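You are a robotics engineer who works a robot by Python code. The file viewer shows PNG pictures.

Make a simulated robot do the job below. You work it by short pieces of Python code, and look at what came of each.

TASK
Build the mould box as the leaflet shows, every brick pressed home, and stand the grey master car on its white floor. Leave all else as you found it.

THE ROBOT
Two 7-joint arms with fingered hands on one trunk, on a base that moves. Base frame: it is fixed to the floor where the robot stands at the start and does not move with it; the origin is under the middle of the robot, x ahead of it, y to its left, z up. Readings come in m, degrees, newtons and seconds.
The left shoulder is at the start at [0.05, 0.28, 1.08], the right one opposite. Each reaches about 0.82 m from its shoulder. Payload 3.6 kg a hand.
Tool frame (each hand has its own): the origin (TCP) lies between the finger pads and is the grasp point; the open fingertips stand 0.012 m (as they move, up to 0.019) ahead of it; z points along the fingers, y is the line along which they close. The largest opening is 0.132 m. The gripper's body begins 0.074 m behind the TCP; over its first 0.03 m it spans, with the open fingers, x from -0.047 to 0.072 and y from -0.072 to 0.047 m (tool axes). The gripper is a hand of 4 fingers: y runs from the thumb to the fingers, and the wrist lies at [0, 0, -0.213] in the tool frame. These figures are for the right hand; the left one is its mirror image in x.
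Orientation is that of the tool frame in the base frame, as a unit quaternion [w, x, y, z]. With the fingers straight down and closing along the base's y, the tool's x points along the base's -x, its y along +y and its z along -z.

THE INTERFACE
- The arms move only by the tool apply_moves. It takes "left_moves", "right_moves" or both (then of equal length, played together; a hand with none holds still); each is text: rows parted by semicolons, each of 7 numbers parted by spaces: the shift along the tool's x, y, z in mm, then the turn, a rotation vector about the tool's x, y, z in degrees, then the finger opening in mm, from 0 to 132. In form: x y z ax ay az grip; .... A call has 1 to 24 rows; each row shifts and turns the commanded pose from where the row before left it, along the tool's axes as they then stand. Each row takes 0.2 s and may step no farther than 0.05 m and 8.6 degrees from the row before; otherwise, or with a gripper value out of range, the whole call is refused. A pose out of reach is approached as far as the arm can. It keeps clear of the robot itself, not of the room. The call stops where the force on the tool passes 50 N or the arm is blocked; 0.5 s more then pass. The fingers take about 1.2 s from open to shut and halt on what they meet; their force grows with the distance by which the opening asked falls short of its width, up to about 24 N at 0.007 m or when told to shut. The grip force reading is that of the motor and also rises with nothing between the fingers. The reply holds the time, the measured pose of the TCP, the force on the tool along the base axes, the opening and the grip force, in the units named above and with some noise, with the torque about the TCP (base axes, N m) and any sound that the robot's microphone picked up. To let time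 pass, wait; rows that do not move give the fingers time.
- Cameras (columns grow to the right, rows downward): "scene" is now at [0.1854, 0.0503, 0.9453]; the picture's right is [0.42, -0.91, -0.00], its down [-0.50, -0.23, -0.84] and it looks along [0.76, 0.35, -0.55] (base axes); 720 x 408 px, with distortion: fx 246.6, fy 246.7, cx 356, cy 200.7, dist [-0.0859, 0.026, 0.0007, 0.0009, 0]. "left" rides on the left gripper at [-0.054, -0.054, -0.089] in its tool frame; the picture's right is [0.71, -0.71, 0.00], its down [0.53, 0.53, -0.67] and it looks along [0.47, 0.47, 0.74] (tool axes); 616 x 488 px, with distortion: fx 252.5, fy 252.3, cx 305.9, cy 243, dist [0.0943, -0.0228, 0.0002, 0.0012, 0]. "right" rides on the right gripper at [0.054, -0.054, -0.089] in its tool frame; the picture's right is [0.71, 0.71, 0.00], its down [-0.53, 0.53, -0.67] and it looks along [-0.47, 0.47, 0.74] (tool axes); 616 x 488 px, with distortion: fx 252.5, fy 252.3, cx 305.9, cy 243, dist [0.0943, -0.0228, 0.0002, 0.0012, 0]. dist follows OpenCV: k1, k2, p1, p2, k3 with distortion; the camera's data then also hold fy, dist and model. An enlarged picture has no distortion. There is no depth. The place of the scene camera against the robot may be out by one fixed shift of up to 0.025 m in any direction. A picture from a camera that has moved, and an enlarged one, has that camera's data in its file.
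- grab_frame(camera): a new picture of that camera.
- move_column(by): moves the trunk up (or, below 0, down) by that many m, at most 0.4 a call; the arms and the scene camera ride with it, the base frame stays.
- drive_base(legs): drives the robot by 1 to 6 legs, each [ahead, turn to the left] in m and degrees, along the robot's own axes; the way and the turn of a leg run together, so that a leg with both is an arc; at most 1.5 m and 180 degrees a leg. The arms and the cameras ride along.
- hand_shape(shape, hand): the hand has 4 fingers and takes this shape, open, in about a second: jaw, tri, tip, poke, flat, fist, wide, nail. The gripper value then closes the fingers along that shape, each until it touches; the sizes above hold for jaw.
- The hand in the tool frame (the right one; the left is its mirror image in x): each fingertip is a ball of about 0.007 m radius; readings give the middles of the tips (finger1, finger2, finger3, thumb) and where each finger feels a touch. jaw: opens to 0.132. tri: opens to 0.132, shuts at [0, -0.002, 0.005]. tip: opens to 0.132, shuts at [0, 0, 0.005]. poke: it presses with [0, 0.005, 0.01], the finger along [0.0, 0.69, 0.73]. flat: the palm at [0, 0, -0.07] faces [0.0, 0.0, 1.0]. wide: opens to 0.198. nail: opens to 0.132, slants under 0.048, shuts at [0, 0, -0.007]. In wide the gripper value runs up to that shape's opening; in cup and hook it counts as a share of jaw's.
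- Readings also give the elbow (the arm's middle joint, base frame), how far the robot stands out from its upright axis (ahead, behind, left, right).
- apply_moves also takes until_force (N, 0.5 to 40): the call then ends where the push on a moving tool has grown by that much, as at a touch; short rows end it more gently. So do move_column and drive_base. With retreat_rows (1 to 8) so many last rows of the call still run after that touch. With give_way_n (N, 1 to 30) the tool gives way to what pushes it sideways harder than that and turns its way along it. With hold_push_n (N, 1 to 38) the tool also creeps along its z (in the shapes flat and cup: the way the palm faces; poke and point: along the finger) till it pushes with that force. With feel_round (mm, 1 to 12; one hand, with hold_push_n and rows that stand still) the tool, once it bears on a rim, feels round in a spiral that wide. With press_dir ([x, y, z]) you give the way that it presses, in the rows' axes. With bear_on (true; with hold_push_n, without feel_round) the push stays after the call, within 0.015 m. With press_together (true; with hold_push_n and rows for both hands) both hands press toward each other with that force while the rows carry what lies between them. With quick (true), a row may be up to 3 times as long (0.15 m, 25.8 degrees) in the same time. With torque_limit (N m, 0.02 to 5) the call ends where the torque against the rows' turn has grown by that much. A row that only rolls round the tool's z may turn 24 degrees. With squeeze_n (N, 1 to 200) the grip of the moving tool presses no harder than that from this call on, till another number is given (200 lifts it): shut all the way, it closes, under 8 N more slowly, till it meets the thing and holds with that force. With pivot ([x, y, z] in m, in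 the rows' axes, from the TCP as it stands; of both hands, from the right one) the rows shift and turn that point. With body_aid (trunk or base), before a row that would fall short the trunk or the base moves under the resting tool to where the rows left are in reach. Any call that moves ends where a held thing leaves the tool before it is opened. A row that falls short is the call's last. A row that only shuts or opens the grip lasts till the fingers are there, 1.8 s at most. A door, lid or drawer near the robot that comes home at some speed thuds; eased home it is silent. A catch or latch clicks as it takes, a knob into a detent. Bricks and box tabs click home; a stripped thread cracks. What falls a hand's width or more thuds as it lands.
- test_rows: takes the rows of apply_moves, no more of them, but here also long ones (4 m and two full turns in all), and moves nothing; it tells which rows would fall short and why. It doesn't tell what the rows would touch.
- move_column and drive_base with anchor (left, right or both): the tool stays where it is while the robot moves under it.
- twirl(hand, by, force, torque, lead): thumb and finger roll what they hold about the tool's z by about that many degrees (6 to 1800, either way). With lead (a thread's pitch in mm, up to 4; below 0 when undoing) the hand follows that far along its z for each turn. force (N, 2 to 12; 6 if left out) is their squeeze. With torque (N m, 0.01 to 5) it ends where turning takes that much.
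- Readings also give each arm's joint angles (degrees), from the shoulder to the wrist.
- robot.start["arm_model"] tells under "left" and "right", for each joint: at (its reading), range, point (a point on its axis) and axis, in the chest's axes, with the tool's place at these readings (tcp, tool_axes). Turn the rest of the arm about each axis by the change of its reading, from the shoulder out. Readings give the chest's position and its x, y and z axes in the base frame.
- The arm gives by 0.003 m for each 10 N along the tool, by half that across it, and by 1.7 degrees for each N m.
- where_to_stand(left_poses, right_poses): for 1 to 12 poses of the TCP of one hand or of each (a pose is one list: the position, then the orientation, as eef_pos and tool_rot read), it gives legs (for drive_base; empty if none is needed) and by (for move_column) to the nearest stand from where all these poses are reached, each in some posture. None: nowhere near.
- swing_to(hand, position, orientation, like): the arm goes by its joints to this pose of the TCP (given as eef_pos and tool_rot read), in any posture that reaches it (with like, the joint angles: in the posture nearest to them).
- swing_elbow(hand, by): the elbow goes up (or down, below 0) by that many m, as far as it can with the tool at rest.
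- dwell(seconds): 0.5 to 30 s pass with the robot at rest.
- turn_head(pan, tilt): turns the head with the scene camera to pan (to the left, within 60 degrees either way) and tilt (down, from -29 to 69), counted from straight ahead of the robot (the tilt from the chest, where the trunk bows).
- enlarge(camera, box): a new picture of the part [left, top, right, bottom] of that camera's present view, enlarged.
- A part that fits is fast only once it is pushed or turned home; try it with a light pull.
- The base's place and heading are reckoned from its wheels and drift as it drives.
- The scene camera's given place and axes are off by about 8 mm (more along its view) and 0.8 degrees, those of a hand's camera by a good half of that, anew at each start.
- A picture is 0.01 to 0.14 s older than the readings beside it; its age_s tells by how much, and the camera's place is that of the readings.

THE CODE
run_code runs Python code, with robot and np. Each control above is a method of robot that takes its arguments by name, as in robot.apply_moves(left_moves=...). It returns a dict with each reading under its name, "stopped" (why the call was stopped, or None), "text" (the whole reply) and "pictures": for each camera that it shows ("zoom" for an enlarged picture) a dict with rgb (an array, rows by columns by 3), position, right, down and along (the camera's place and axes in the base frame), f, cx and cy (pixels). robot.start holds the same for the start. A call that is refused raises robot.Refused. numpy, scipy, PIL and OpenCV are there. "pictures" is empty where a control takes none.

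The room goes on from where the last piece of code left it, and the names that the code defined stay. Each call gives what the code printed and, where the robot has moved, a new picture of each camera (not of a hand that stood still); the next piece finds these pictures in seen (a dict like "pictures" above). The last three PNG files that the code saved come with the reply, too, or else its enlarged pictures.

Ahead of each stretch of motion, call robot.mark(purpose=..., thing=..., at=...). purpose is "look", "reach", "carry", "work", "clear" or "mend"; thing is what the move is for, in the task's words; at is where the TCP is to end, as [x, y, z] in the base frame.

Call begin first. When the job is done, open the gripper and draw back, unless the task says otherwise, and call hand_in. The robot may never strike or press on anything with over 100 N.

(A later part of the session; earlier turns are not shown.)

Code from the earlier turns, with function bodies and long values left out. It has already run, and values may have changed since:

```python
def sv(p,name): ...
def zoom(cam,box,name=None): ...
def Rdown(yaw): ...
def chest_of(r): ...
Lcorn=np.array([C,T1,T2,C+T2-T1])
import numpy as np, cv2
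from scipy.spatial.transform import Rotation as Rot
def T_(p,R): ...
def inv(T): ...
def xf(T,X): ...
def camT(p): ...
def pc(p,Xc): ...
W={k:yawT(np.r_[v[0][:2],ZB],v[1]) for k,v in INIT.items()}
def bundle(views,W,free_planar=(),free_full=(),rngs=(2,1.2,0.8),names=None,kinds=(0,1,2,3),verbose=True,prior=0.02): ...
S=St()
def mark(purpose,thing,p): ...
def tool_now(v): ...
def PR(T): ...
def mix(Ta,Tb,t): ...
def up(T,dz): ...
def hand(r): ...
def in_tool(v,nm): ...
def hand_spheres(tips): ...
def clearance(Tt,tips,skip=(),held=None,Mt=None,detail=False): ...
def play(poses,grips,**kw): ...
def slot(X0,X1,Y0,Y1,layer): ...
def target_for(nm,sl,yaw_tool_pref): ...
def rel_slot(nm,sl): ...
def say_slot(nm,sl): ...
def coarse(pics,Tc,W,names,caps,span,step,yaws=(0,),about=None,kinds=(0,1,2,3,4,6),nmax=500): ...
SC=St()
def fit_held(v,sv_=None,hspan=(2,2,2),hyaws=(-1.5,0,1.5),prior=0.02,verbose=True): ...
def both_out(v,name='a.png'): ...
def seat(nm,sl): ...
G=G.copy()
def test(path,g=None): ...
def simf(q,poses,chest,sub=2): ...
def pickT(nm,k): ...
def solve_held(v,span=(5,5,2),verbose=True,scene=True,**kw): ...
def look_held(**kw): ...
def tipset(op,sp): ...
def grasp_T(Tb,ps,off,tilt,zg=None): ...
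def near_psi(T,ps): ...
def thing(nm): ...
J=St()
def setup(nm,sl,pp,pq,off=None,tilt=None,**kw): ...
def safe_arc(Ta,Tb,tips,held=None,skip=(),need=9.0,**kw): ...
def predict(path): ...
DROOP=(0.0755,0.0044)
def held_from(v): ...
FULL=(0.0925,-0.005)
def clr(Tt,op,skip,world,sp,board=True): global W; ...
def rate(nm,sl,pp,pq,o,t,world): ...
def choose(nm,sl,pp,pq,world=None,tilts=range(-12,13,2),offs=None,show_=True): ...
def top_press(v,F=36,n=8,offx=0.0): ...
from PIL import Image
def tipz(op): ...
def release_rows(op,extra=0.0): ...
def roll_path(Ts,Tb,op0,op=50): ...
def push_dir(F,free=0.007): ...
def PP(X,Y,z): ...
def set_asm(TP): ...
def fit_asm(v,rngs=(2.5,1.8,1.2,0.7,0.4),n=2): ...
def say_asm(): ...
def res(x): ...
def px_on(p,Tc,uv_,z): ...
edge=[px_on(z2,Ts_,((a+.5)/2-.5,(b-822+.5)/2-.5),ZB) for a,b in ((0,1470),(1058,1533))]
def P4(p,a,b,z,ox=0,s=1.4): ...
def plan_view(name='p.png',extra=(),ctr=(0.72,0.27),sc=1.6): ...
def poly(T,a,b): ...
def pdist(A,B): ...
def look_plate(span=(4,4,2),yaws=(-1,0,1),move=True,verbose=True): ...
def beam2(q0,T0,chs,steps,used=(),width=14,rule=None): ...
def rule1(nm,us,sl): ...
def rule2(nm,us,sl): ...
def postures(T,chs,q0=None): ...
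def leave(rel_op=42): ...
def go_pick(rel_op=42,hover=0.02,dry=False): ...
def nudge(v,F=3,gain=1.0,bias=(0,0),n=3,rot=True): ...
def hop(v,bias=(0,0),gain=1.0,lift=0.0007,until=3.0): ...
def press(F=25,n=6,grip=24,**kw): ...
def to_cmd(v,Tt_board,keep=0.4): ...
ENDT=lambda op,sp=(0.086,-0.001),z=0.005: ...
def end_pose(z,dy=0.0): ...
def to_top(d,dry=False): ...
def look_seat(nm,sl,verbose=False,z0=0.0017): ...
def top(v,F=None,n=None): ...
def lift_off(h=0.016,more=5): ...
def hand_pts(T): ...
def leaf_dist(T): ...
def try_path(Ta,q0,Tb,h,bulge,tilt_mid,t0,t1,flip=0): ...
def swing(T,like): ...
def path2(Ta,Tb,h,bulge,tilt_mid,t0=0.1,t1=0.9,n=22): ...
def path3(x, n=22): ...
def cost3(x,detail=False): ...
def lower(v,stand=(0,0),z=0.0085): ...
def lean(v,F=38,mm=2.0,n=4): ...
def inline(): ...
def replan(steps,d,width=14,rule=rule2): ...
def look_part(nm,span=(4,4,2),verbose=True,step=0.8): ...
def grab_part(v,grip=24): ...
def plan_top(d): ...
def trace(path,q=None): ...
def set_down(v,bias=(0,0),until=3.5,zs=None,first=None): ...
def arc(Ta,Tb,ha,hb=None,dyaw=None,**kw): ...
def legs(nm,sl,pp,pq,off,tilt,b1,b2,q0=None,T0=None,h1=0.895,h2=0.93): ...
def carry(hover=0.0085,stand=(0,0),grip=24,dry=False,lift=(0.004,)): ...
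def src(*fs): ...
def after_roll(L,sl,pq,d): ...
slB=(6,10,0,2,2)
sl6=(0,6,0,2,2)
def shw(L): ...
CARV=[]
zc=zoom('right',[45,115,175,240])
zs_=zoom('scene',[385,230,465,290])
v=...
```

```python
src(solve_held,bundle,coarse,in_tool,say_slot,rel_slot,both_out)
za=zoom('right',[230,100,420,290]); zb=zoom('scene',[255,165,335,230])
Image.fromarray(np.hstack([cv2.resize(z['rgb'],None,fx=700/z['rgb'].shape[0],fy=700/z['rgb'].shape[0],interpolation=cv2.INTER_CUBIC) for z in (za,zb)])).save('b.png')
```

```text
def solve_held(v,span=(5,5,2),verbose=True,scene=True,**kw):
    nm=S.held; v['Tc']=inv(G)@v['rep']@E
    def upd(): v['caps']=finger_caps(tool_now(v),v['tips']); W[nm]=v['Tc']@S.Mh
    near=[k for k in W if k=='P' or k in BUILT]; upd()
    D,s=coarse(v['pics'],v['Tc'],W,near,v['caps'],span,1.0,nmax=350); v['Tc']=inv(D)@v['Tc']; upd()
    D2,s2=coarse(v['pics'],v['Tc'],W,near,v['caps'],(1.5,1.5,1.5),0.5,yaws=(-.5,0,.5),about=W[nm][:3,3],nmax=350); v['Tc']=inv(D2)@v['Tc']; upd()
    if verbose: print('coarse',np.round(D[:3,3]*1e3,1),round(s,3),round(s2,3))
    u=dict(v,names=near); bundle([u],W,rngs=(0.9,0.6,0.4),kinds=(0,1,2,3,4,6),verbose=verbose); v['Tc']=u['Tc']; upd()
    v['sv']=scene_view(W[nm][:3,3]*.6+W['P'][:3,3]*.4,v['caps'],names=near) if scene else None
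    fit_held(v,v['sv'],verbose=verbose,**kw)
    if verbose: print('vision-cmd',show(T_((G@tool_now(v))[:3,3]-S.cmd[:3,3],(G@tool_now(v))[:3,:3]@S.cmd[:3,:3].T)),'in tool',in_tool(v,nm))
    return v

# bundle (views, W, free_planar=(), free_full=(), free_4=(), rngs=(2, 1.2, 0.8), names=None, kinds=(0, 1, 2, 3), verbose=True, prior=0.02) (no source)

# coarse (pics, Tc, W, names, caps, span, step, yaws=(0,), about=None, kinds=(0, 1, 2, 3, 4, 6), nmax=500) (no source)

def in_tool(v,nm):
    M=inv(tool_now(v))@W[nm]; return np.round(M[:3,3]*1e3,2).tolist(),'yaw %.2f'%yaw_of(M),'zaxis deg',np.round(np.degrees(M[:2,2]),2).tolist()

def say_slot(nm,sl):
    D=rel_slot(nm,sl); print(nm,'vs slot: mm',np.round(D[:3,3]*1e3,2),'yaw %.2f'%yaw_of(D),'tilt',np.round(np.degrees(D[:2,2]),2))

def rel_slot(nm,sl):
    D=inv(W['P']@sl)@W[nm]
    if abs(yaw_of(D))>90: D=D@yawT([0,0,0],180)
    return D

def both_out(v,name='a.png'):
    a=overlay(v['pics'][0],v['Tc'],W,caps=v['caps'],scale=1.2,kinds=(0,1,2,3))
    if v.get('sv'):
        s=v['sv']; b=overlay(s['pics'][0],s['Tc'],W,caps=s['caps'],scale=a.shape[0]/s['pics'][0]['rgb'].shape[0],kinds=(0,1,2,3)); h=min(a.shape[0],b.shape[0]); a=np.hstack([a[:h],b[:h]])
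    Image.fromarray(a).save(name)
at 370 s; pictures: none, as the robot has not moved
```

```python
import os
print(os.getcwd(), os.path.getsize('b.png'), os.path.getsize('a.png'))
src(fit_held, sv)
Image.fromarray(za['rgb']).save('c.png'); Image.fromarray(zb['rgb']).save('d.png')
```

```text
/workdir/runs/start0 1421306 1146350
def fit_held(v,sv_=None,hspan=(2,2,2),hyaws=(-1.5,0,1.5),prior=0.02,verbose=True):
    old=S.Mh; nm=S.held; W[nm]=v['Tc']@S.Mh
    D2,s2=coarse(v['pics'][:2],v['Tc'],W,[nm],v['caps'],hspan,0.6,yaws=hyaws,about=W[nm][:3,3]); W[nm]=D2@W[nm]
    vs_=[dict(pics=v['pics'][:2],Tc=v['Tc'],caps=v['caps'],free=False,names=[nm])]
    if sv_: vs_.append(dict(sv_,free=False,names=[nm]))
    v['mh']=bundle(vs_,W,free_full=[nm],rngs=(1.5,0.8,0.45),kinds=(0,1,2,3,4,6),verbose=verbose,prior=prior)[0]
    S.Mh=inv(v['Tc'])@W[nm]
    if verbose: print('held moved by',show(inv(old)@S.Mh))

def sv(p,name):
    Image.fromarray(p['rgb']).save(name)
at 370 s; pictures: c.png, d.png
```

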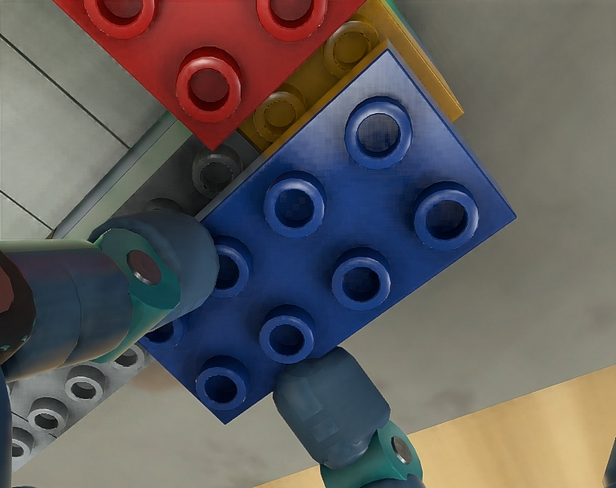

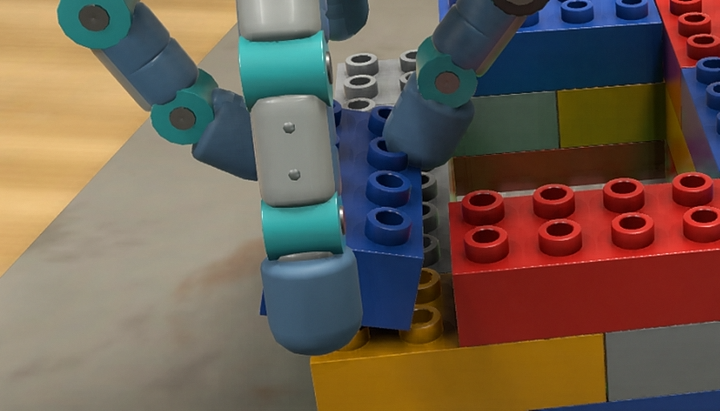

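```python
M0=S.Mh.copy(); res=[]
for roll in (-14,-9,-5,5,9,14):
    c=np.array([0,0,0.014]); R=Rot.from_euler('x',roll,degrees=True).as_matrix(); D=T_(c-R@c,R)
    S.Mh=M0@D
    fit_held(v,v['sv'],hspan=(3,3,3),verbose=False); fit_held(v,v['sv'],hspan=(1,1,1),hyaws=(0,),verbose=True)
    print(roll,in_tool(v,'B4d')); say_slot(J.nm,J.sl); res.append(S.Mh.copy())
```

```text
fit px: {'B4d': (0.91, 475)}
held moved by ([0.2, 0.2, -0.1], [0.21, -0.63, -0.16])
-14 ([12.98, -10.84, 20.17], 'yaw -178.10', 'zaxis deg', [2.44, 13.4])
B4d vs slot: mm [ 2.33 -1.   13.22] yaw -0.67 tilt [-2.5  13.18]
fit px: {'B4d': (0.99, 434)}
held moved by ([0.4, -0.1, -0.1], [-0.45, -0.88, -0.3])
-9 ([12.87, -10.01, 23.23], 'yaw -178.50', 'zaxis deg', [2.3, 8.59])
B4d vs slot: mm [ 2.4  -0.16 10.17] yaw -0.27 tilt [-2.25  8.37]
fit px: {'B4d': (0.84, 482)}
held moved by ([0.5, 0.0, 0.4], [0.42, -1.36, -0.28])
-5 ([12.64, -7.34, 23.44], 'yaw -178.42', 'zaxis deg', [2.8, 2.14])
B4d vs slot: mm [2.58 2.52 9.96] yaw -0.35 tilt [-2.61  1.91]
fit px: {'B4d': (0.39, 524)}
held moved by ([0.1, 0.6, -0.3], [1.9, -0.29, 0.05])
5 ([12.95, -0.45, 24.18], 'yaw -178.78', 'zaxis deg', [2.25, -14.18])
B4d vs slot: mm [2.11 9.4  9.25] yaw 0.01 tilt [ -1.71 -14.38]
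fit px: {'B4d': (0.37, 523)}
held moved by ([0.1, 0.0, -0.1], [0.03, -0.18, -0.05])
9 ([12.91, -0.41, 24.22], 'yaw -178.74', 'zaxis deg', [2.36, -14.24])
B4d vs slot: mm [2.15 9.44 9.21] yaw -0.03 tilt [ -1.82 -14.45]
fit px: {'B4d': (0.36, 522)}
held moved by ([0.0, 0.0, -0.0], [0.08, -0.12, -0.02])
14 ([12.91, -0.41, 24.21], 'yaw -178.74', 'zaxis deg', [2.37, -14.25])
B4d vs slot: mm [2.15 9.44 9.21] yaw -0.03 tilt [ -1.83 -14.46]
at 370 s; pictures: none, as the robot has not moved
```

```python
Tt=target_for(J.nm,J.sl,J.pq); so=W['P'][:3,:3]@np.r_[0,0.004,0]
Th=up(Tt,0.0085); Th[:3,3]+=so; Tc_=to_cmd(v,Th)
Mb=inv(tool_now(v))@W[J.nm]
path=[PR(mix(S.cmd@Mb,Tc_@Mb,k)@inv(Mb)) for k in (0.2,0.55,0.87,1.0)]
print(predict(path+[PR(up(Tc_,-0.006))]), test(path,24))
print(clr(Tt,28,[J.nm],W,DROOP), clr(up(Tt,0.0034),42,[J.nm],W,DROOP))
mark('mend',thing(J.nm),Tc_[:3,3])
r=play(path,24); hand(r)
v=look_held(span=(4,4,2),hspan=(2,2,2)); say_slot(J.nm,J.sl); both_out(v)
print(os.path.getsize('a.png'))
```

```text
([53, 62, -58, 111, 82, -101, 14], 'least margin 14 (j6)', 'err 0.3') every row is in reach
(4.4, 'G6', 2) (7.8, 'G6', 2)
t 371.5 pos [0.5104, 0.3893, 0.8881] off [ 1.3  0.5 -0.3] F [-0.1, 0.1, -0.4] Tq [-0.04, 0.04, -0.02] open 0.0279 grip 13.0 q [53, 63, -57, 111, 83, -102, 15] | ['right_touch: [-, [-0.0001, 0.0106, 0.0033], -, [-0.0008, -0.0189, 0.0098]]']
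t 371.5 open 0.0279 grip 13.0 tips [[75.3, -0.3, 3.4], [0.1, 13.7, 1.7], [-74.9, -1.1, 4.2], [0.4, -19.8, 3.9]] touch [None, [-0.0001, 0.0106, 0.0033], None, [-0.0008, -0.0189, 0.0098]]
coarse [-1.  0.  0.] 0.695 0.782
fit px: {'Y4a': (0.35, 98), 'Y6': (0.25, 50), 'R4b': (0.65, 476), 'B4a': (0.08, 10), 'G6': (0.43, 355), 'T4b': (0.18, 43), 'T4c': (0.31, 74), 'T4a': (0.4, 101), 'G4b': (0.31, 8), 'G4a': (2.0, 7), 'B4b': (0.35, 137), 'Y4b': (0.35, 3), 'R4c': (0.3, 249), 'R4d': (0.21, 5), 'B6b': (0.4, 254)}
fit px: {'B4d': (0.41, 599)}
held moved by ([0.4, 0.1, -0.5], [-0.39, -1.72, -0.02])
vision-cmd ([1.9, 1.1, -1.2], [-0.43, 0.08, -0.05]) in tool ([12.47, -0.24, 24.67], 'yaw -178.30', 'zaxis deg', [4.08, -13.82])
B4d vs slot: mm [0.8  3.88 6.94] yaw -0.09 tilt [-1.56  0.87]
1174585
at 372 s; pictures: scene, right, a.png
```

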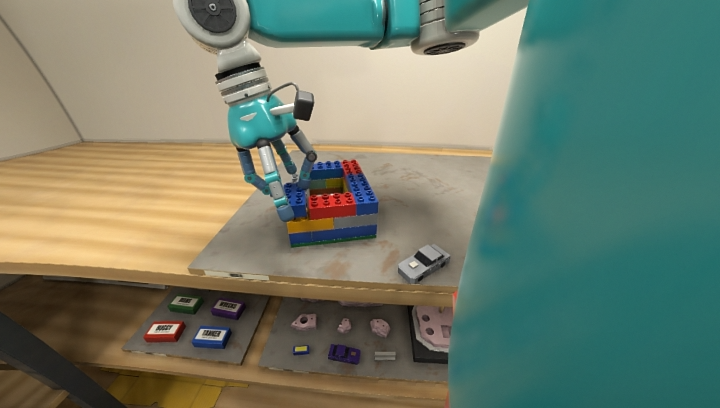

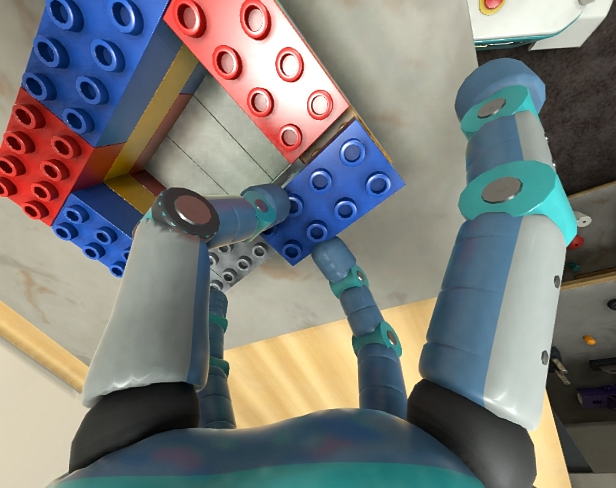

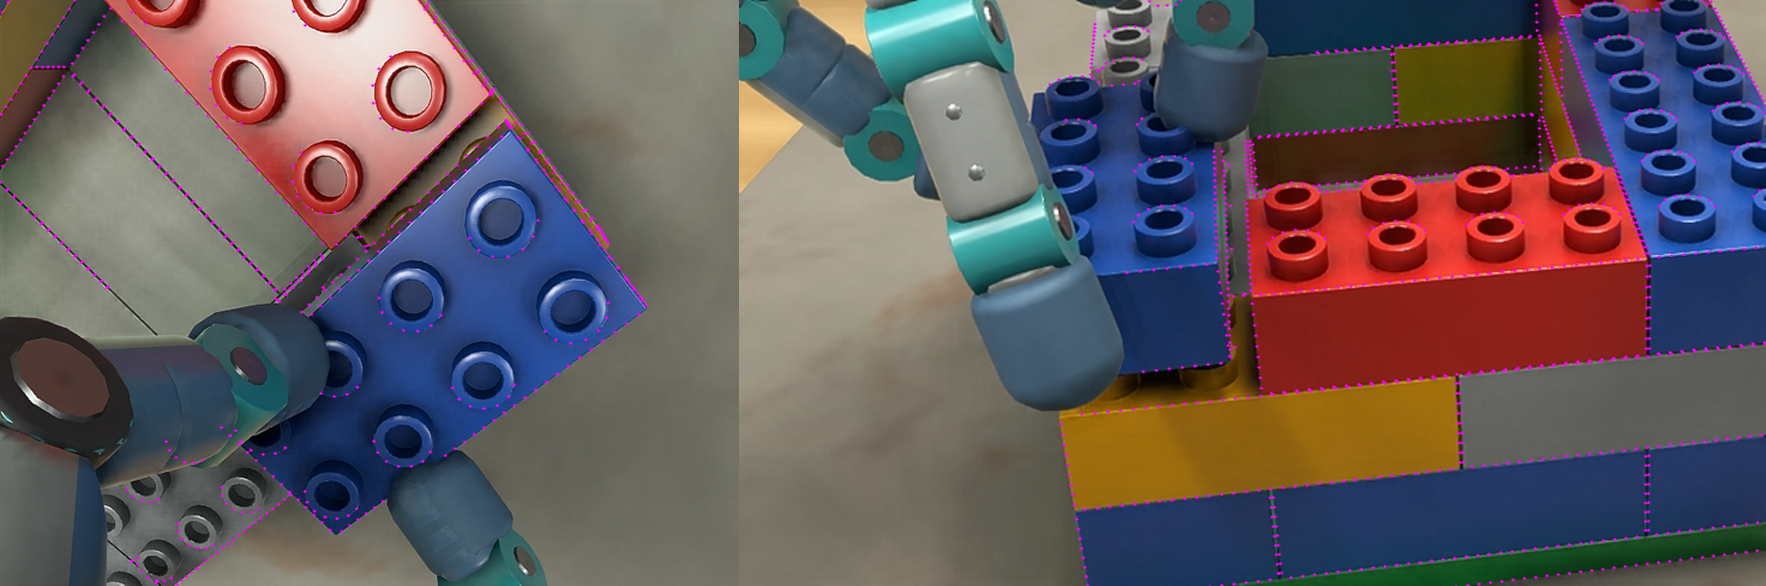

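```python
J.click=False
v=set_down(v,first=(0,1.2),until=3.0); hand(S.r); print(inline()); both_out(v)
```

```text
t 373.5 pos [0.5136, 0.3864, 0.884] off [1.3 0.7 3. ] F [-0.6, 0.2, 0.9] Tq [-0.02, -0.01, -0.03] open 0.0284 grip 13.4 q [52, 64, -56, 111, 83, -100, 13] | ['right_touch: [-, [-0.0005, 0.0114, 0.0037], -, [-0.0013, -0.0192, 0.0111]]', "stopped in row 7 (right hand): the force on the tool changed by as much as was asked; the commanded pose now lies on the row's line, as far along as the tool got"]
B4d vs slot: mm [0.06 0.19 3.6 ] yaw -0.05 tilt [ 1.08 -1.6 ]
([12.9, -0.05, 24.22], 'yaw -178.52', 'zaxis deg', [3.12, -15.21])
t 373.5 open 0.0284 grip 13.4 tips [[75.3, -0.3, 3.4], [0.1, 13.7, 1.7], [-74.9, -1.1, 4.2], [0.4, -19.8, 3.9]] touch [None, [-0.0005, 0.0114, 0.0037], None, [-0.0013, -0.0192, 0.0111]]
False
at 374 s; pictures: scene, right, a.png
```

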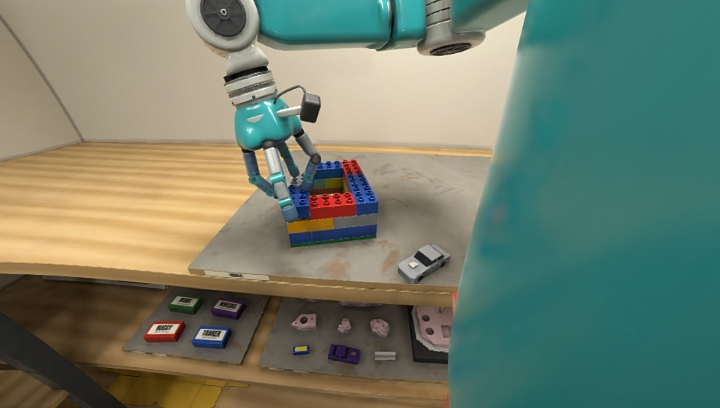

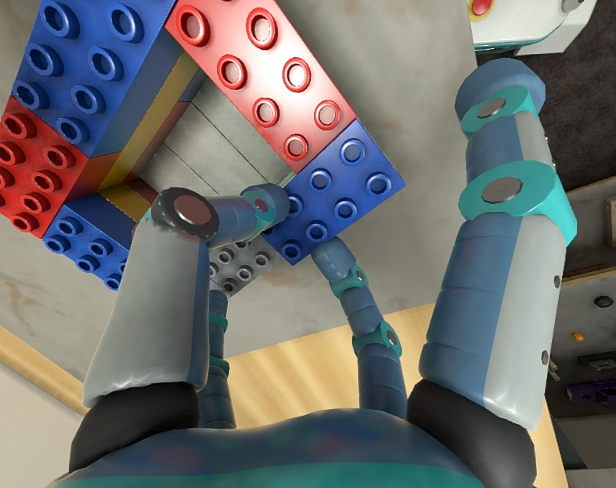

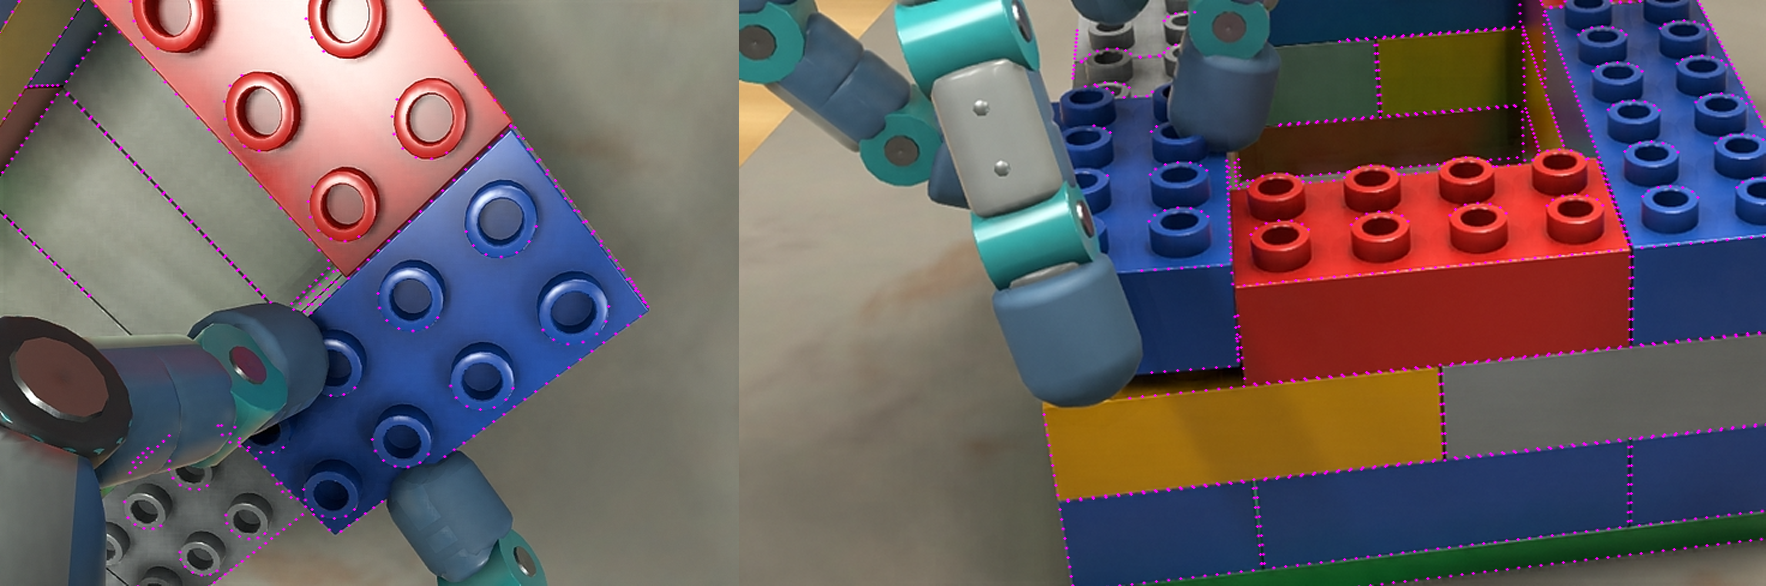

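```python
Wsave=W[J.nm].copy()
for d in (-90,90):
    to_top(d,dry=True)
    chs=chest_of(S.r); Te=G@T_((W['P']@J.sl)[:3,3]+[0,0,0.05],Rdown(J.pe))
    qs,e=simf(S.r['right_joint angles'],[PR(mix(S.cmd,Te,k)) for k in (.2,.4,.6,.8,1)],chs)
    for pp in (24,204):
        for pq,o,t in ((126,0.004,10),(306,-0.004,-10)):
            for b1 in (0,0.05):
                L=legs('R6b',sl6,pp,pq,o,t,b1,0,q0=qs[-1],T0=Te)
                if L['e']<20: print('  ',d,pp,pq,b1,shw(L))
W[J.nm]=Wsave
```

```text
top press psi 36.9 tilt -1.5 idle clear 1.2
([42, 69, -46, 124, 77, -93, 107], 'least margin 15 (j6)', 'err 0.7') [(6.4, 'B4d'), (8.8, 'B4d'), (9.4, 'R4b'), (8.7, 'R4b'), (7.3, 'B4d'), (5.4, 'B4d'), (5.8, 'B4d'), (5.0, 'B4d'), (4.7, 'B4d')]
   -90 24 126 0 {'q1': [72, 120, -145, 78, 164, -41, -21], 'q2': [70, 78, -85, 103, 101, -68, -7], 'm': 0, 'j': 5, 'e': 19.0, 'n': (16, 18), 'jump': 16}
   -90 24 126 0.05 {'q1': [72, 120, -145, 78, 164, -41, -21], 'q2': [70, 78, -85, 103, 101, -68, -7], 'm': 0, 'j': 5, 'e': 19.2, 'n': (16, 18), 'jump': 18}
   -90 204 126 0 {'q1': [29, 114, -102, 85, 134, -34, -167], 'q2': [48, 74, -54, 102, 91, -83, -6], 'm': 4, 'j': 7, 'e': 0.8, 'n': (25, 17), 'jump': 15}
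   -90 204 126 0.05 {'q1': [23, 114, -97, 85, 135, -34, -168], 'q2': [44, 72, -48, 102, 89, -86, -6], 'm': 4, 'j': 7, 'e': 0.9, 'n': (25, 17), 'jump': 15}
top press psi -143.1 tilt 1.5 idle clear 1.2
([50, 74, -56, 125, 80, -87, -71], 'least margin 15 (j6)', 'err 0.7') [(6.4, 'B4d'), (8.8, 'B4d'), (9.4, 'R4b'), (10.5, 'R4b'), (7.3, 'B4d'), (5.4, 'B4d'), (5.8, 'B4d'), (5.0, 'B4d'), (4.7, 'B4d')]
   90 204 126 0 {'q1': [29, 114, -103, 85, 134, -34, -167], 'q2': [48, 74, -55, 102, 92, -82, -6], 'm': 5, 'j': 7, 'e': 0.8, 'n': (16, 17), 'jump': 15}
   90 204 126 0.05 {'q1': [26, 114, -100, 85, 135, -34, -167], 'q2': [46, 73, -51, 102, 90, -84, -6], 'm': 4, 'j': 7, 'e': 0.8, 'n': (16, 17), 'jump': 15}
at 374 s; pictures: scene
```

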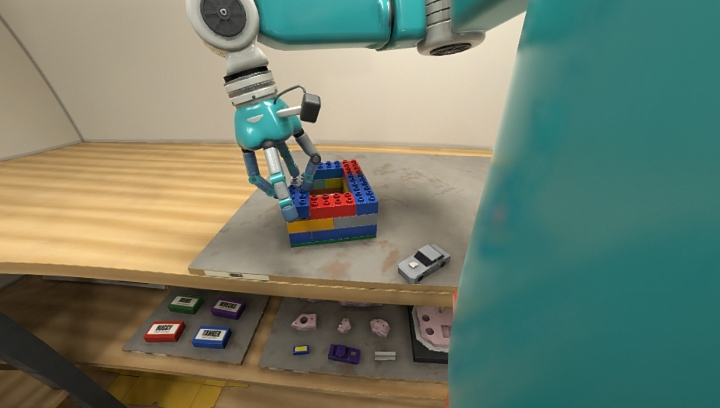

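```python
v=to_top(90)
if v and inline(): v=top(v,F=31)
print(J.click)
```

```text
top press psi -143.1 tilt 1.5 idle clear 1.2
([50, 74, -56, 125, 80, -87, -71], 'least margin 15 (j6)', 'err 0.7') [(6.4, 'B4d'), (8.8, 'B4d'), (9.4, 'R4b'), (10.5, 'R4b'), (7.3, 'B4d'), (5.4, 'B4d'), (5.8, 'B4d'), (5.0, 'B4d'), (4.7, 'B4d')]
t 377.0 pos [0.5046, 0.3711, 0.9002] off [ 0.1 -1.9  1.2] F [1.0, -0.1, 0.8] Tq [-0.01, -0.01, -0.01] open 0.0211 grip 0.0 q [50, 74, -55, 125, 80, -87, -71] | []
B4d vs slot: mm [ 0.01 -0.09  3.39] yaw 0.03 tilt [ 1.43 -0.7 ]
tool over slot [-0.4  0.9 41.9]
False
at 377 s; pictures: scene, right, 1480_zoom.png, 1481_zoom.png, 1483_zoom.png
```

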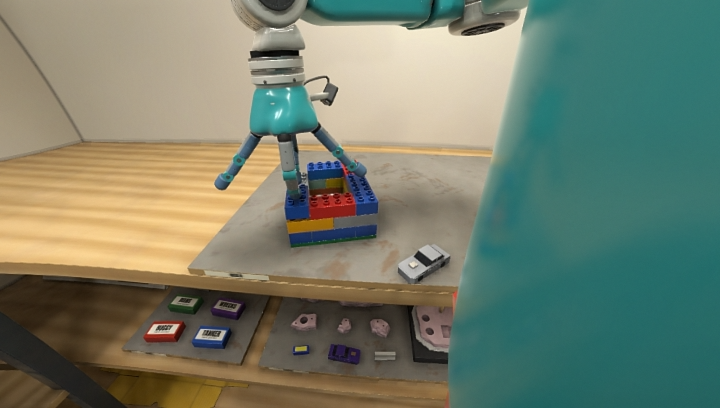

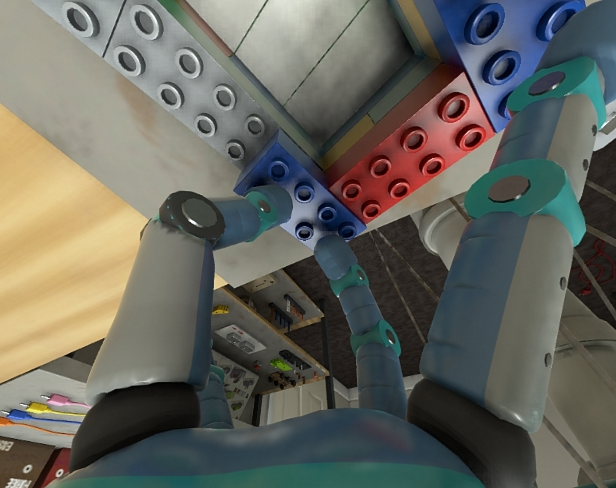

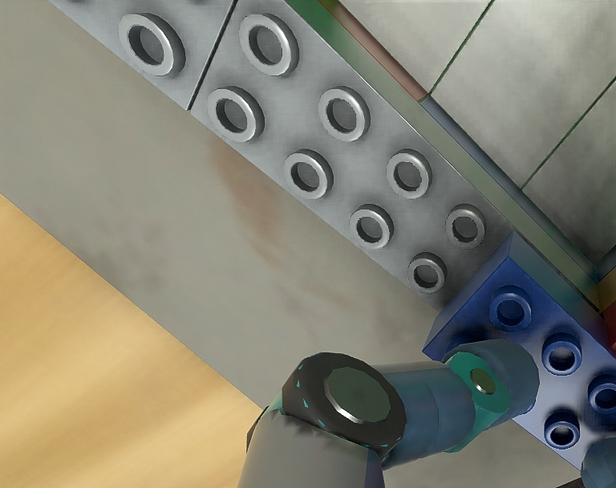

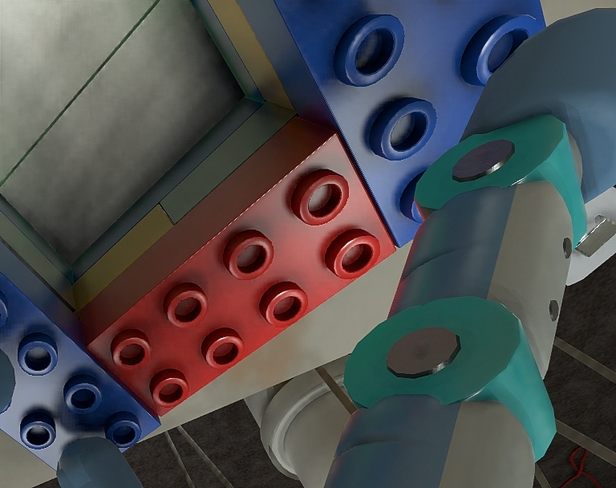

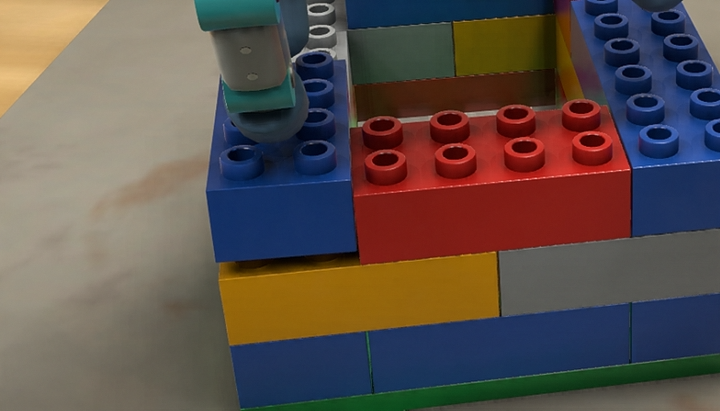

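```python
v=top(v,F=31)
print(J.click)
```

```text
t 377.8 pos [0.5058, 0.3708, 0.8939] off [ 0.4 -0.8 -0. ] F [-0.1, 0.6, 0.0] Tq [0.05, 0.01, 0.01] open 0.0221 grip 0.0 q [49, 74, -56, 126, 79, -87, -70] | []
t 379.7 pos [0.5038, 0.3713, 0.8838] off [ -1.6  -0.3 -10.1] F [-1.5, 3.0, 29.5] Tq [0.09, -0.12, 0.07] open 0.0249 grip 13.7 q [48, 73, -56, 126, 76, -86, -70] | ['right_mean force: [-0.4, 2.35, 20.58]', 'right_touch: [[0.0843, 0.0028, 0.0066], [0.0, 0.0091, 0.0075], -, [0.0, -0.0122, 0.0081]]', 'heard: click']
t 379.7 open 0.0249 grip 13.7 tips [[81.3, -0.3, 1.6], [0.0, 10.9, 1.6], [-82.8, -0.1, 1.5], [0.3, -12.3, 1.3]] touch [[0.0843, 0.0028, 0.0066], [0.0, 0.0091, 0.0075], None, [0.0, -0.0122, 0.0081]]
B4d vs slot: mm [ 0.07 -0.19 -0.  ] yaw 0.08 tilt [0.54 0.78]
tool over slot [-1.4  0.3 27.3]
True
at 380 s; pictures: scene, right, 1490_zoom.png, 1491_zoom.png, 1493_zoom.png
```

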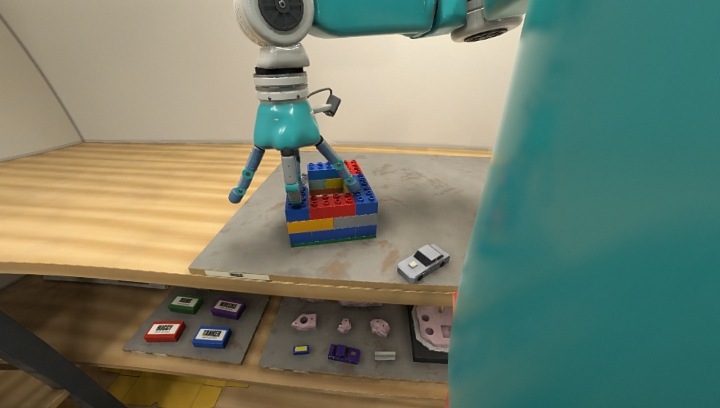

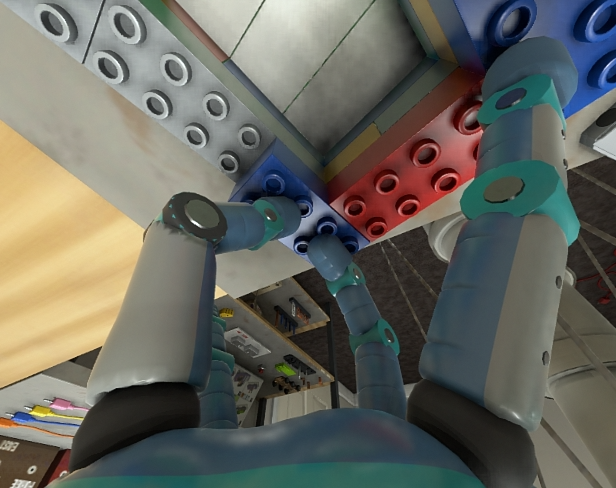

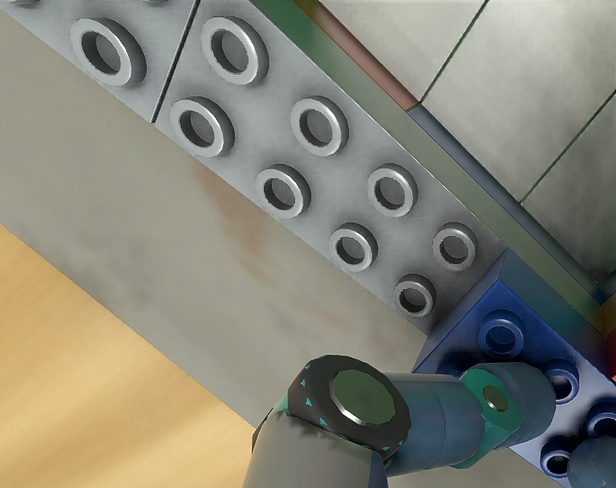

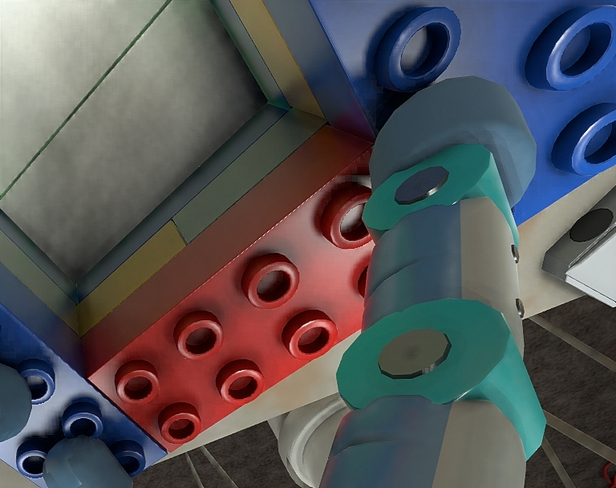

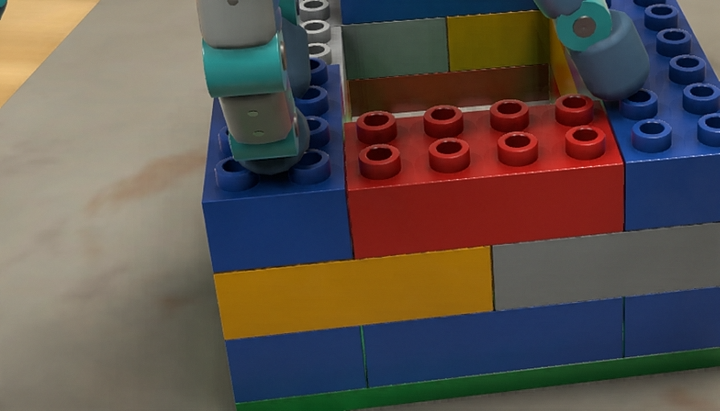

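```python
seat(J.nm,J.sl); v=lift_off(h=0.014,more=5)
pp=near_psi(W['R6b'],204); pq=near_psi(W['P']@slot(*sl6),126)
for t in (8,9,10,11):
    for o in (0,2,4,6):
        r_=rate('R6b',sl6,pp,pq,o,t,W); print(t,o,r_[1])
    print(shw(legs('R6b',sl6,204,126,0.003,t,0,0)))
```

```text
t 380.8 pos [0.5046, 0.3714, 0.8985] off [ 0.8  0.1 -1.3] F [0.0, 0.0, -0.5] Tq [0.01, -0.01, 0.02] open 0.0267 grip 0.0 q [50, 74, -55, 126, 79, -88, -70] | []
t 380.8 open 0.0267 grip 0.0 tips [[92.6, 0.1, -6.2], [-0.2, 19.8, 4.7], [-96.3, 0.7, -8.6], [0.5, -19.9, 5.4]] touch None
plate [591.  371.7 816. ] yaw 36.1 slopes [0. 0.] corners [(0, 0, 0.0), (0, 8, 0.0), (10, 0, 0.0), (10, 8, 0.0)]
tool over slot [-3.   0.4 42.5]
8 0 {'pick': (7.5, 'board', 0), 'down': (1.5, 'B4d', 0), 'home': (-2.7, 'B4d', 0), 'off': (-1.4, 'B4d', 0)}
8 2 {'pick': (7.5, 'board', 0), 'down': (1.9, 'B4d', 0), 'home': (-1.9, 'B4d', 0), 'off': (-0.8, 'B4d', 0)}
8 4 {'pick': (7.5, 'board', 0), 'down': (2.5, 'B4d', 0), 'home': (-0.9, 'B4d', 0), 'off': (0.1, 'B4d', 0)}
8 6 {'pick': (7.5, 'board', 0), 'down': (2.8, 'B4d', 0), 'home': (-0.8, 'B4d', 0), 'off': (0.4, 'B4d', 0)}
{'q1': [34, 115, -109, 84, 139, -34, -172], 'q2': [49, 75, -57, 104, 90, -81, -4], 'm': 0, 'j': 7, 'e': 0.9, 'n': (16, 17), 'jump': 16}
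9 0 {'pick': (5.9, 'board', 0), 'down': (2.6, 'B4d', 0), 'home': (-1.9, 'B4d', 0), 'off': (-0.4, 'B4d', 0)}
9 2 {'pick': (5.9, 'board', 0), 'down': (3.0, 'B4d', 0), 'home': (-1.3, 'B4d', 0), 'off': (0.1, 'B4d', 0)}
9 4 {'pick': (5.9, 'board', 0), 'down': (3.5, 'B4d', 0), 'home': (-0.4, 'B4d', 0), 'off': (0.8, 'B4d', 0)}
9 6 {'pick': (5.9, 'board', 0), 'down': (3.9, 'B4d', 0), 'home': (0.2, 'B4d', 0), 'off': (1.4, 'B4d', 0)}
{'q1': [29, 115, -103, 84, 137, -34, -170], 'q2': [46, 74, -53, 103, 90, -83, -5], 'm': 2, 'j': 7, 'e': 0.9, 'n': (16, 17), 'jump': 16}
10 0 {'pick': (4.3, 'board', 0), 'down': (3.8, 'B4d', 0), 'home': (-1.0, 'B4d', 0), 'off': (0.7, 'B4d', 0)}
10 2 {'pick': (4.3, 'board', 0), 'down': (4.1, 'B4d', 0), 'home': (-0.5, 'B4d', 0), 'off': (1.1, 'B4d', 0)}
10 4 {'pick': (4.3, 'board', 0), 'down': (4.6, 'B4d', 0), 'home': (0.3, 'B4d', 0), 'off': (1.7, 'B4d', 0)}
10 6 {'pick': (4.3, 'board', 0), 'down': (5.1, 'B4d', 0), 'home': (1.0, 'B4d', 0), 'off': (2.4, 'B4d', 0)}
{'q1': [28, 115, -102, 85, 134, -34, -167], 'q2': [47, 74, -53, 102, 91, -83, -6], 'm': 4, 'j': 7, 'e': 0.9, 'n': (16, 17), 'jump': 15}
11 0 {'pick': (2.7, 'board', 0), 'down': (5.0, 'B4d', 0), 'home': (0.1, 'B4d', 0), 'off': (1.8, 'B4d', 0)}
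11 2 {'pick': (2.7, 'board', 0), 'down': (5.3, 'B4d', 0), 'home': (0.4, 'B4d', 0), 'off': (2.1, 'B4d', 0)}
11 4 {'pick': (2.7, 'board', 0), 'down': (5.7, 'B4d', 0), 'home': (1.1, 'B4d', 0), 'off': (2.7, 'B4d', 0)}
11 6 {'pick': (2.7, 'board', 0), 'down': (6.3, 'B4d', 0), 'home': (2.0, 'B4d', 0), 'off': (3.5, 'B4d', 0)}
{'q1': [27, 114, -100, 85, 132, -34, -165], 'q2': [47, 74, -53, 101, 92, -83, -7], 'm': 7, 'j': 7, 'e': 0.8, 'n': (16, 17), 'jump': 15}
at 381 s; pictures: scene, right, 1501_zoom.png, 1502_zoom.png, 1503_zoom.png
```

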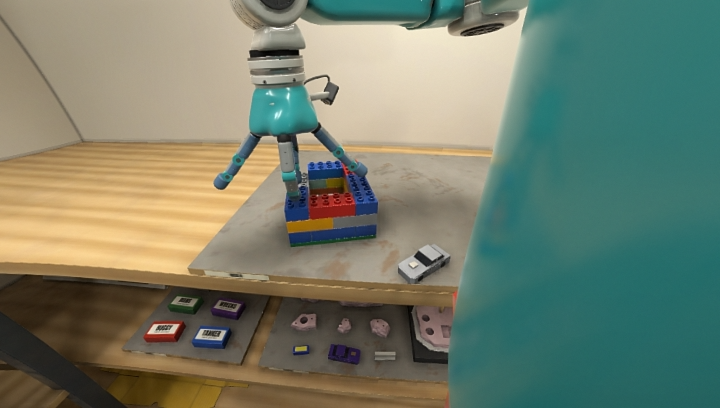

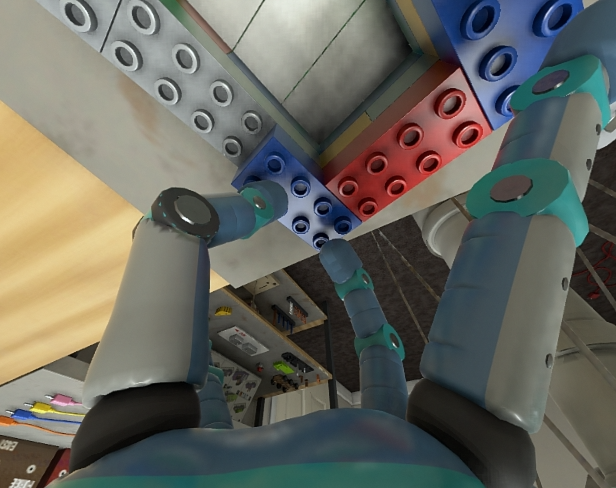

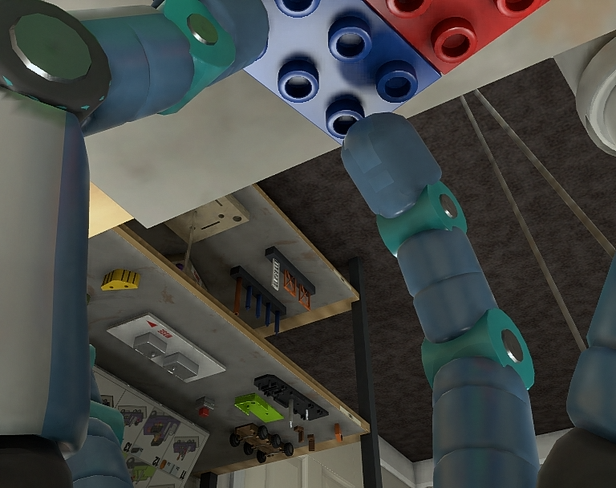

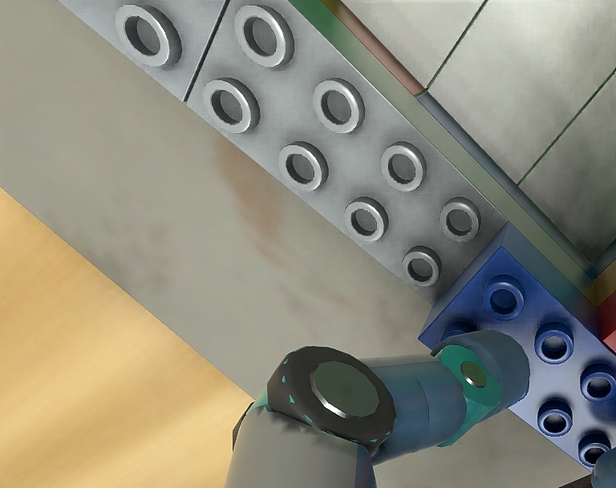

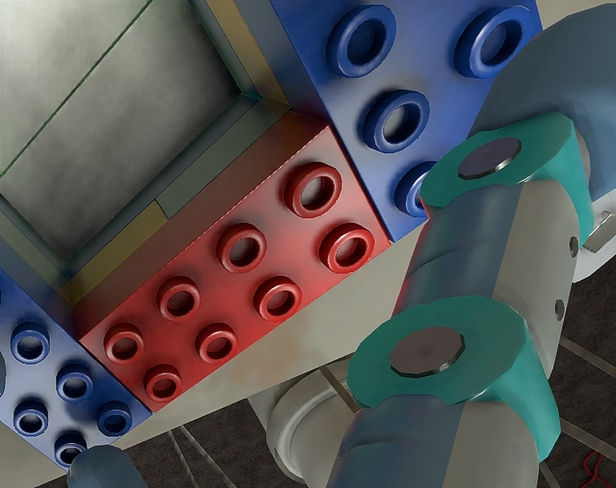

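```python
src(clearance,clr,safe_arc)
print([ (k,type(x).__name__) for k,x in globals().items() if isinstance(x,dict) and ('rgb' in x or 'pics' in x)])
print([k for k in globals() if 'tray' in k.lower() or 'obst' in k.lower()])
p=robot.start['pictures']['scene']; print(p['position'],p['along']); sv(p,'c.png')
```

```text
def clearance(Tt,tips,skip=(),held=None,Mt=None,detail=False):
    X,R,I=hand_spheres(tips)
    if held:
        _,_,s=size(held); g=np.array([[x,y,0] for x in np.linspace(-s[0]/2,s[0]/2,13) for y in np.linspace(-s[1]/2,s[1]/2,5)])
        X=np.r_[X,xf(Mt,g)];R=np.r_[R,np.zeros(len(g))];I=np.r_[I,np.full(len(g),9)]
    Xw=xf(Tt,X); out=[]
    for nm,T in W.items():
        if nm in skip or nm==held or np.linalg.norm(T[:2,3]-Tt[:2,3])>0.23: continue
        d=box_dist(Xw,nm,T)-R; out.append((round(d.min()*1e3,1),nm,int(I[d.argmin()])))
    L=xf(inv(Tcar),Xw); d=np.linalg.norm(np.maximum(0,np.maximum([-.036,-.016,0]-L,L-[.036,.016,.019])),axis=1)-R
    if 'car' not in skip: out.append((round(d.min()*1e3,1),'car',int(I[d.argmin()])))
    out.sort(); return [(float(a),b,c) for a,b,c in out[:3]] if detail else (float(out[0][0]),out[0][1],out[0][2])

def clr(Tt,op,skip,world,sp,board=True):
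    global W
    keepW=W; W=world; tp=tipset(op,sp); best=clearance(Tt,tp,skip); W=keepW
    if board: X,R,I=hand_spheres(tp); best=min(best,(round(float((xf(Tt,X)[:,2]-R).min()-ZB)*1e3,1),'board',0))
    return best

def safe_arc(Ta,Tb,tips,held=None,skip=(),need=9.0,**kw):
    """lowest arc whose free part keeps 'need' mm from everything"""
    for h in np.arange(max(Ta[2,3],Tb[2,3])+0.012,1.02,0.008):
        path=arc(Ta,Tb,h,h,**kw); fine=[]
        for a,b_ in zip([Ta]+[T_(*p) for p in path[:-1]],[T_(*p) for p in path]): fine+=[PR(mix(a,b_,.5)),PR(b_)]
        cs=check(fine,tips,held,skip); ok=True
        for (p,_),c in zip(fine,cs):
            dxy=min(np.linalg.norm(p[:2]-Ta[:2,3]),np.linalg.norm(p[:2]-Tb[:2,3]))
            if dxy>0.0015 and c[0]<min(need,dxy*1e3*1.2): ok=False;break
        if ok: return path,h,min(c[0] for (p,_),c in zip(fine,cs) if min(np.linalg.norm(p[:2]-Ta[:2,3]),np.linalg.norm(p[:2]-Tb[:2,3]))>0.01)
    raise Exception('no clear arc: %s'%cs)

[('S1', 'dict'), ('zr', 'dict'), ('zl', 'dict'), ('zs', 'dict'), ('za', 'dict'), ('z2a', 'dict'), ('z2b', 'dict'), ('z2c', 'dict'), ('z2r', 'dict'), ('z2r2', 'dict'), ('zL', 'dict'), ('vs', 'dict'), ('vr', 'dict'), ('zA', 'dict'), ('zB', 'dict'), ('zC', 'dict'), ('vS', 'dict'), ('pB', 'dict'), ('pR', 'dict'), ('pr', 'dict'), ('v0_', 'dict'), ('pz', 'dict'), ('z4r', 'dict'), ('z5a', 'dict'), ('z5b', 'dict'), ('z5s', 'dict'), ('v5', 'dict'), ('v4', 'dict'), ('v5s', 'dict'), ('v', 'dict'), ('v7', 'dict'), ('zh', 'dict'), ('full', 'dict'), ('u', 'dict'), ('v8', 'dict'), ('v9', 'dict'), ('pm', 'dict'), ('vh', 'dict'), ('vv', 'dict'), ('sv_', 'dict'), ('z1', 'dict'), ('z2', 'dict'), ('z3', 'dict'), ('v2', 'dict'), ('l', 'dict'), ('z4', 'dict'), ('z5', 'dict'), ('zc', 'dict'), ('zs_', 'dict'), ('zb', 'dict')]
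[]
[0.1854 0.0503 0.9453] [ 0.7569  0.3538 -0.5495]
at 381 s; pictures: c.png
```

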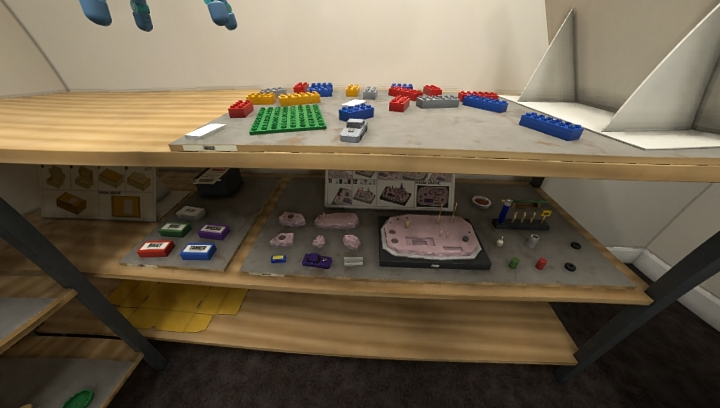

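```python
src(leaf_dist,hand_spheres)
setup('R6b',sl6,204,126,off=0.003,tilt=10.5)
Tg=grasp_T(W['R6b'],J.pp,J.off,J.tilt); X,R,I=hand_spheres(tipset(44,FULL)); Xw=xf(Tg,X)
try: print(np.min([leaf_dist(x) for x in Xw]))
except Exception as e: print(e)
print(np.round(Xw[I==0][:3]*1e3), np.round(Xw[I==2][:3]*1e3), edge)
go_pick(dry=True)
```

```text
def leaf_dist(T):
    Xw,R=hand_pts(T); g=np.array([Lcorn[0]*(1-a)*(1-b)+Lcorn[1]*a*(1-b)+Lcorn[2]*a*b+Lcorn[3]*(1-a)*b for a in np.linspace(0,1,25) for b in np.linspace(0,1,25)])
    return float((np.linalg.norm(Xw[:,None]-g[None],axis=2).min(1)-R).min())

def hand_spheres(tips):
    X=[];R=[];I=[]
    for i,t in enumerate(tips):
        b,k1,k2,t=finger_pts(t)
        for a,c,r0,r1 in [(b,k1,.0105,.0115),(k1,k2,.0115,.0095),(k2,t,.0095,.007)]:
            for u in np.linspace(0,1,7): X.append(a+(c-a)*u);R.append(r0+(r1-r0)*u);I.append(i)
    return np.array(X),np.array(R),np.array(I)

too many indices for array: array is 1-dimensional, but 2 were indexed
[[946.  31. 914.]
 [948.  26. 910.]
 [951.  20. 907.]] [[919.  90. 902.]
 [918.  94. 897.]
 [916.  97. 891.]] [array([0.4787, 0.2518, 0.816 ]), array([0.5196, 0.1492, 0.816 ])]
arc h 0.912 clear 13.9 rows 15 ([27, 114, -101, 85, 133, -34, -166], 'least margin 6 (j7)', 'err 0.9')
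at 381 s; pictures: none, as the robot has not moved
```

```python
print(np.round(np.array(Lcorn)*1e3))
print(leaf_dist(G@Tg), leaf_dist(G@up(Tg,0.06)))
# the stand's foot and ribs in the first scene picture, on the board's level
p=robot.start['pictures']['scene']
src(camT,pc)
def ray_scene(p,uv):
    K=np.array([[246.6,0,356],[0,246.7,200.7],[0,0,1]]); n=cv2.undistortPoints(np.array([[uv]],float),K,np.array([-0.0859,0.026,0.0007,0.0009,0]))[0,0]
    return np.array(p['right'])*n[0]+np.array(p['down'])*n[1]+np.array(p['along'])
for uv in ((517,101),(575,102),(600,131),(690,130),(560,121),(660,146)):
    d=ray_scene(p,uv); o=np.array(p['position']); print(uv,np.round((o+d*(0.8124-o[2])/d[2])*1e3))
print(np.round(xf(G@Tg,np.array(tipset(44,FULL)))*1e3))
```

```text
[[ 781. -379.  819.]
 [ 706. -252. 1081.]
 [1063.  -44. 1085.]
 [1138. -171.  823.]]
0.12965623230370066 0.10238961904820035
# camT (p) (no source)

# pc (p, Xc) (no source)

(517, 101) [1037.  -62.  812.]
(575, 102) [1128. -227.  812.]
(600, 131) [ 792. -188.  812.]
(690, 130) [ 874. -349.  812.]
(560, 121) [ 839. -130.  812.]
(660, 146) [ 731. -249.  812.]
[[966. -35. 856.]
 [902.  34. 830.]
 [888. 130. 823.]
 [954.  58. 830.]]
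at 381 s; pictures: none, as the robot has not moved
```

```python
J.op=44
v=go_pick()
```

```text
arc h 0.912 clear 14.0 rows 15 ([27, 114, -101, 85, 133, -34, -166], 'least margin 6 (j7)', 'err 0.9')
t 384.2 pos [0.9272, 0.0455, 0.854] off [-0.5 -1.4 -0.7] F [-0.1, 0.2, 0.2] Tq [0.01, 0.03, 0.01] open 0.0435 grip 0.0 q [31, 119, -102, 87, 131, -37, -165] | []
fit px: {'R6b': (0.54, 437)}
R6b seen off by [ 1.6  0.9 -0.7] yaw 0.05 in tool ([-11.31, -2.71, 41.25], 'yaw -0.14', 'zaxis deg', [10.6, -0.03])
at 384 s; pictures: scene, right, 1508_zoom.png
```

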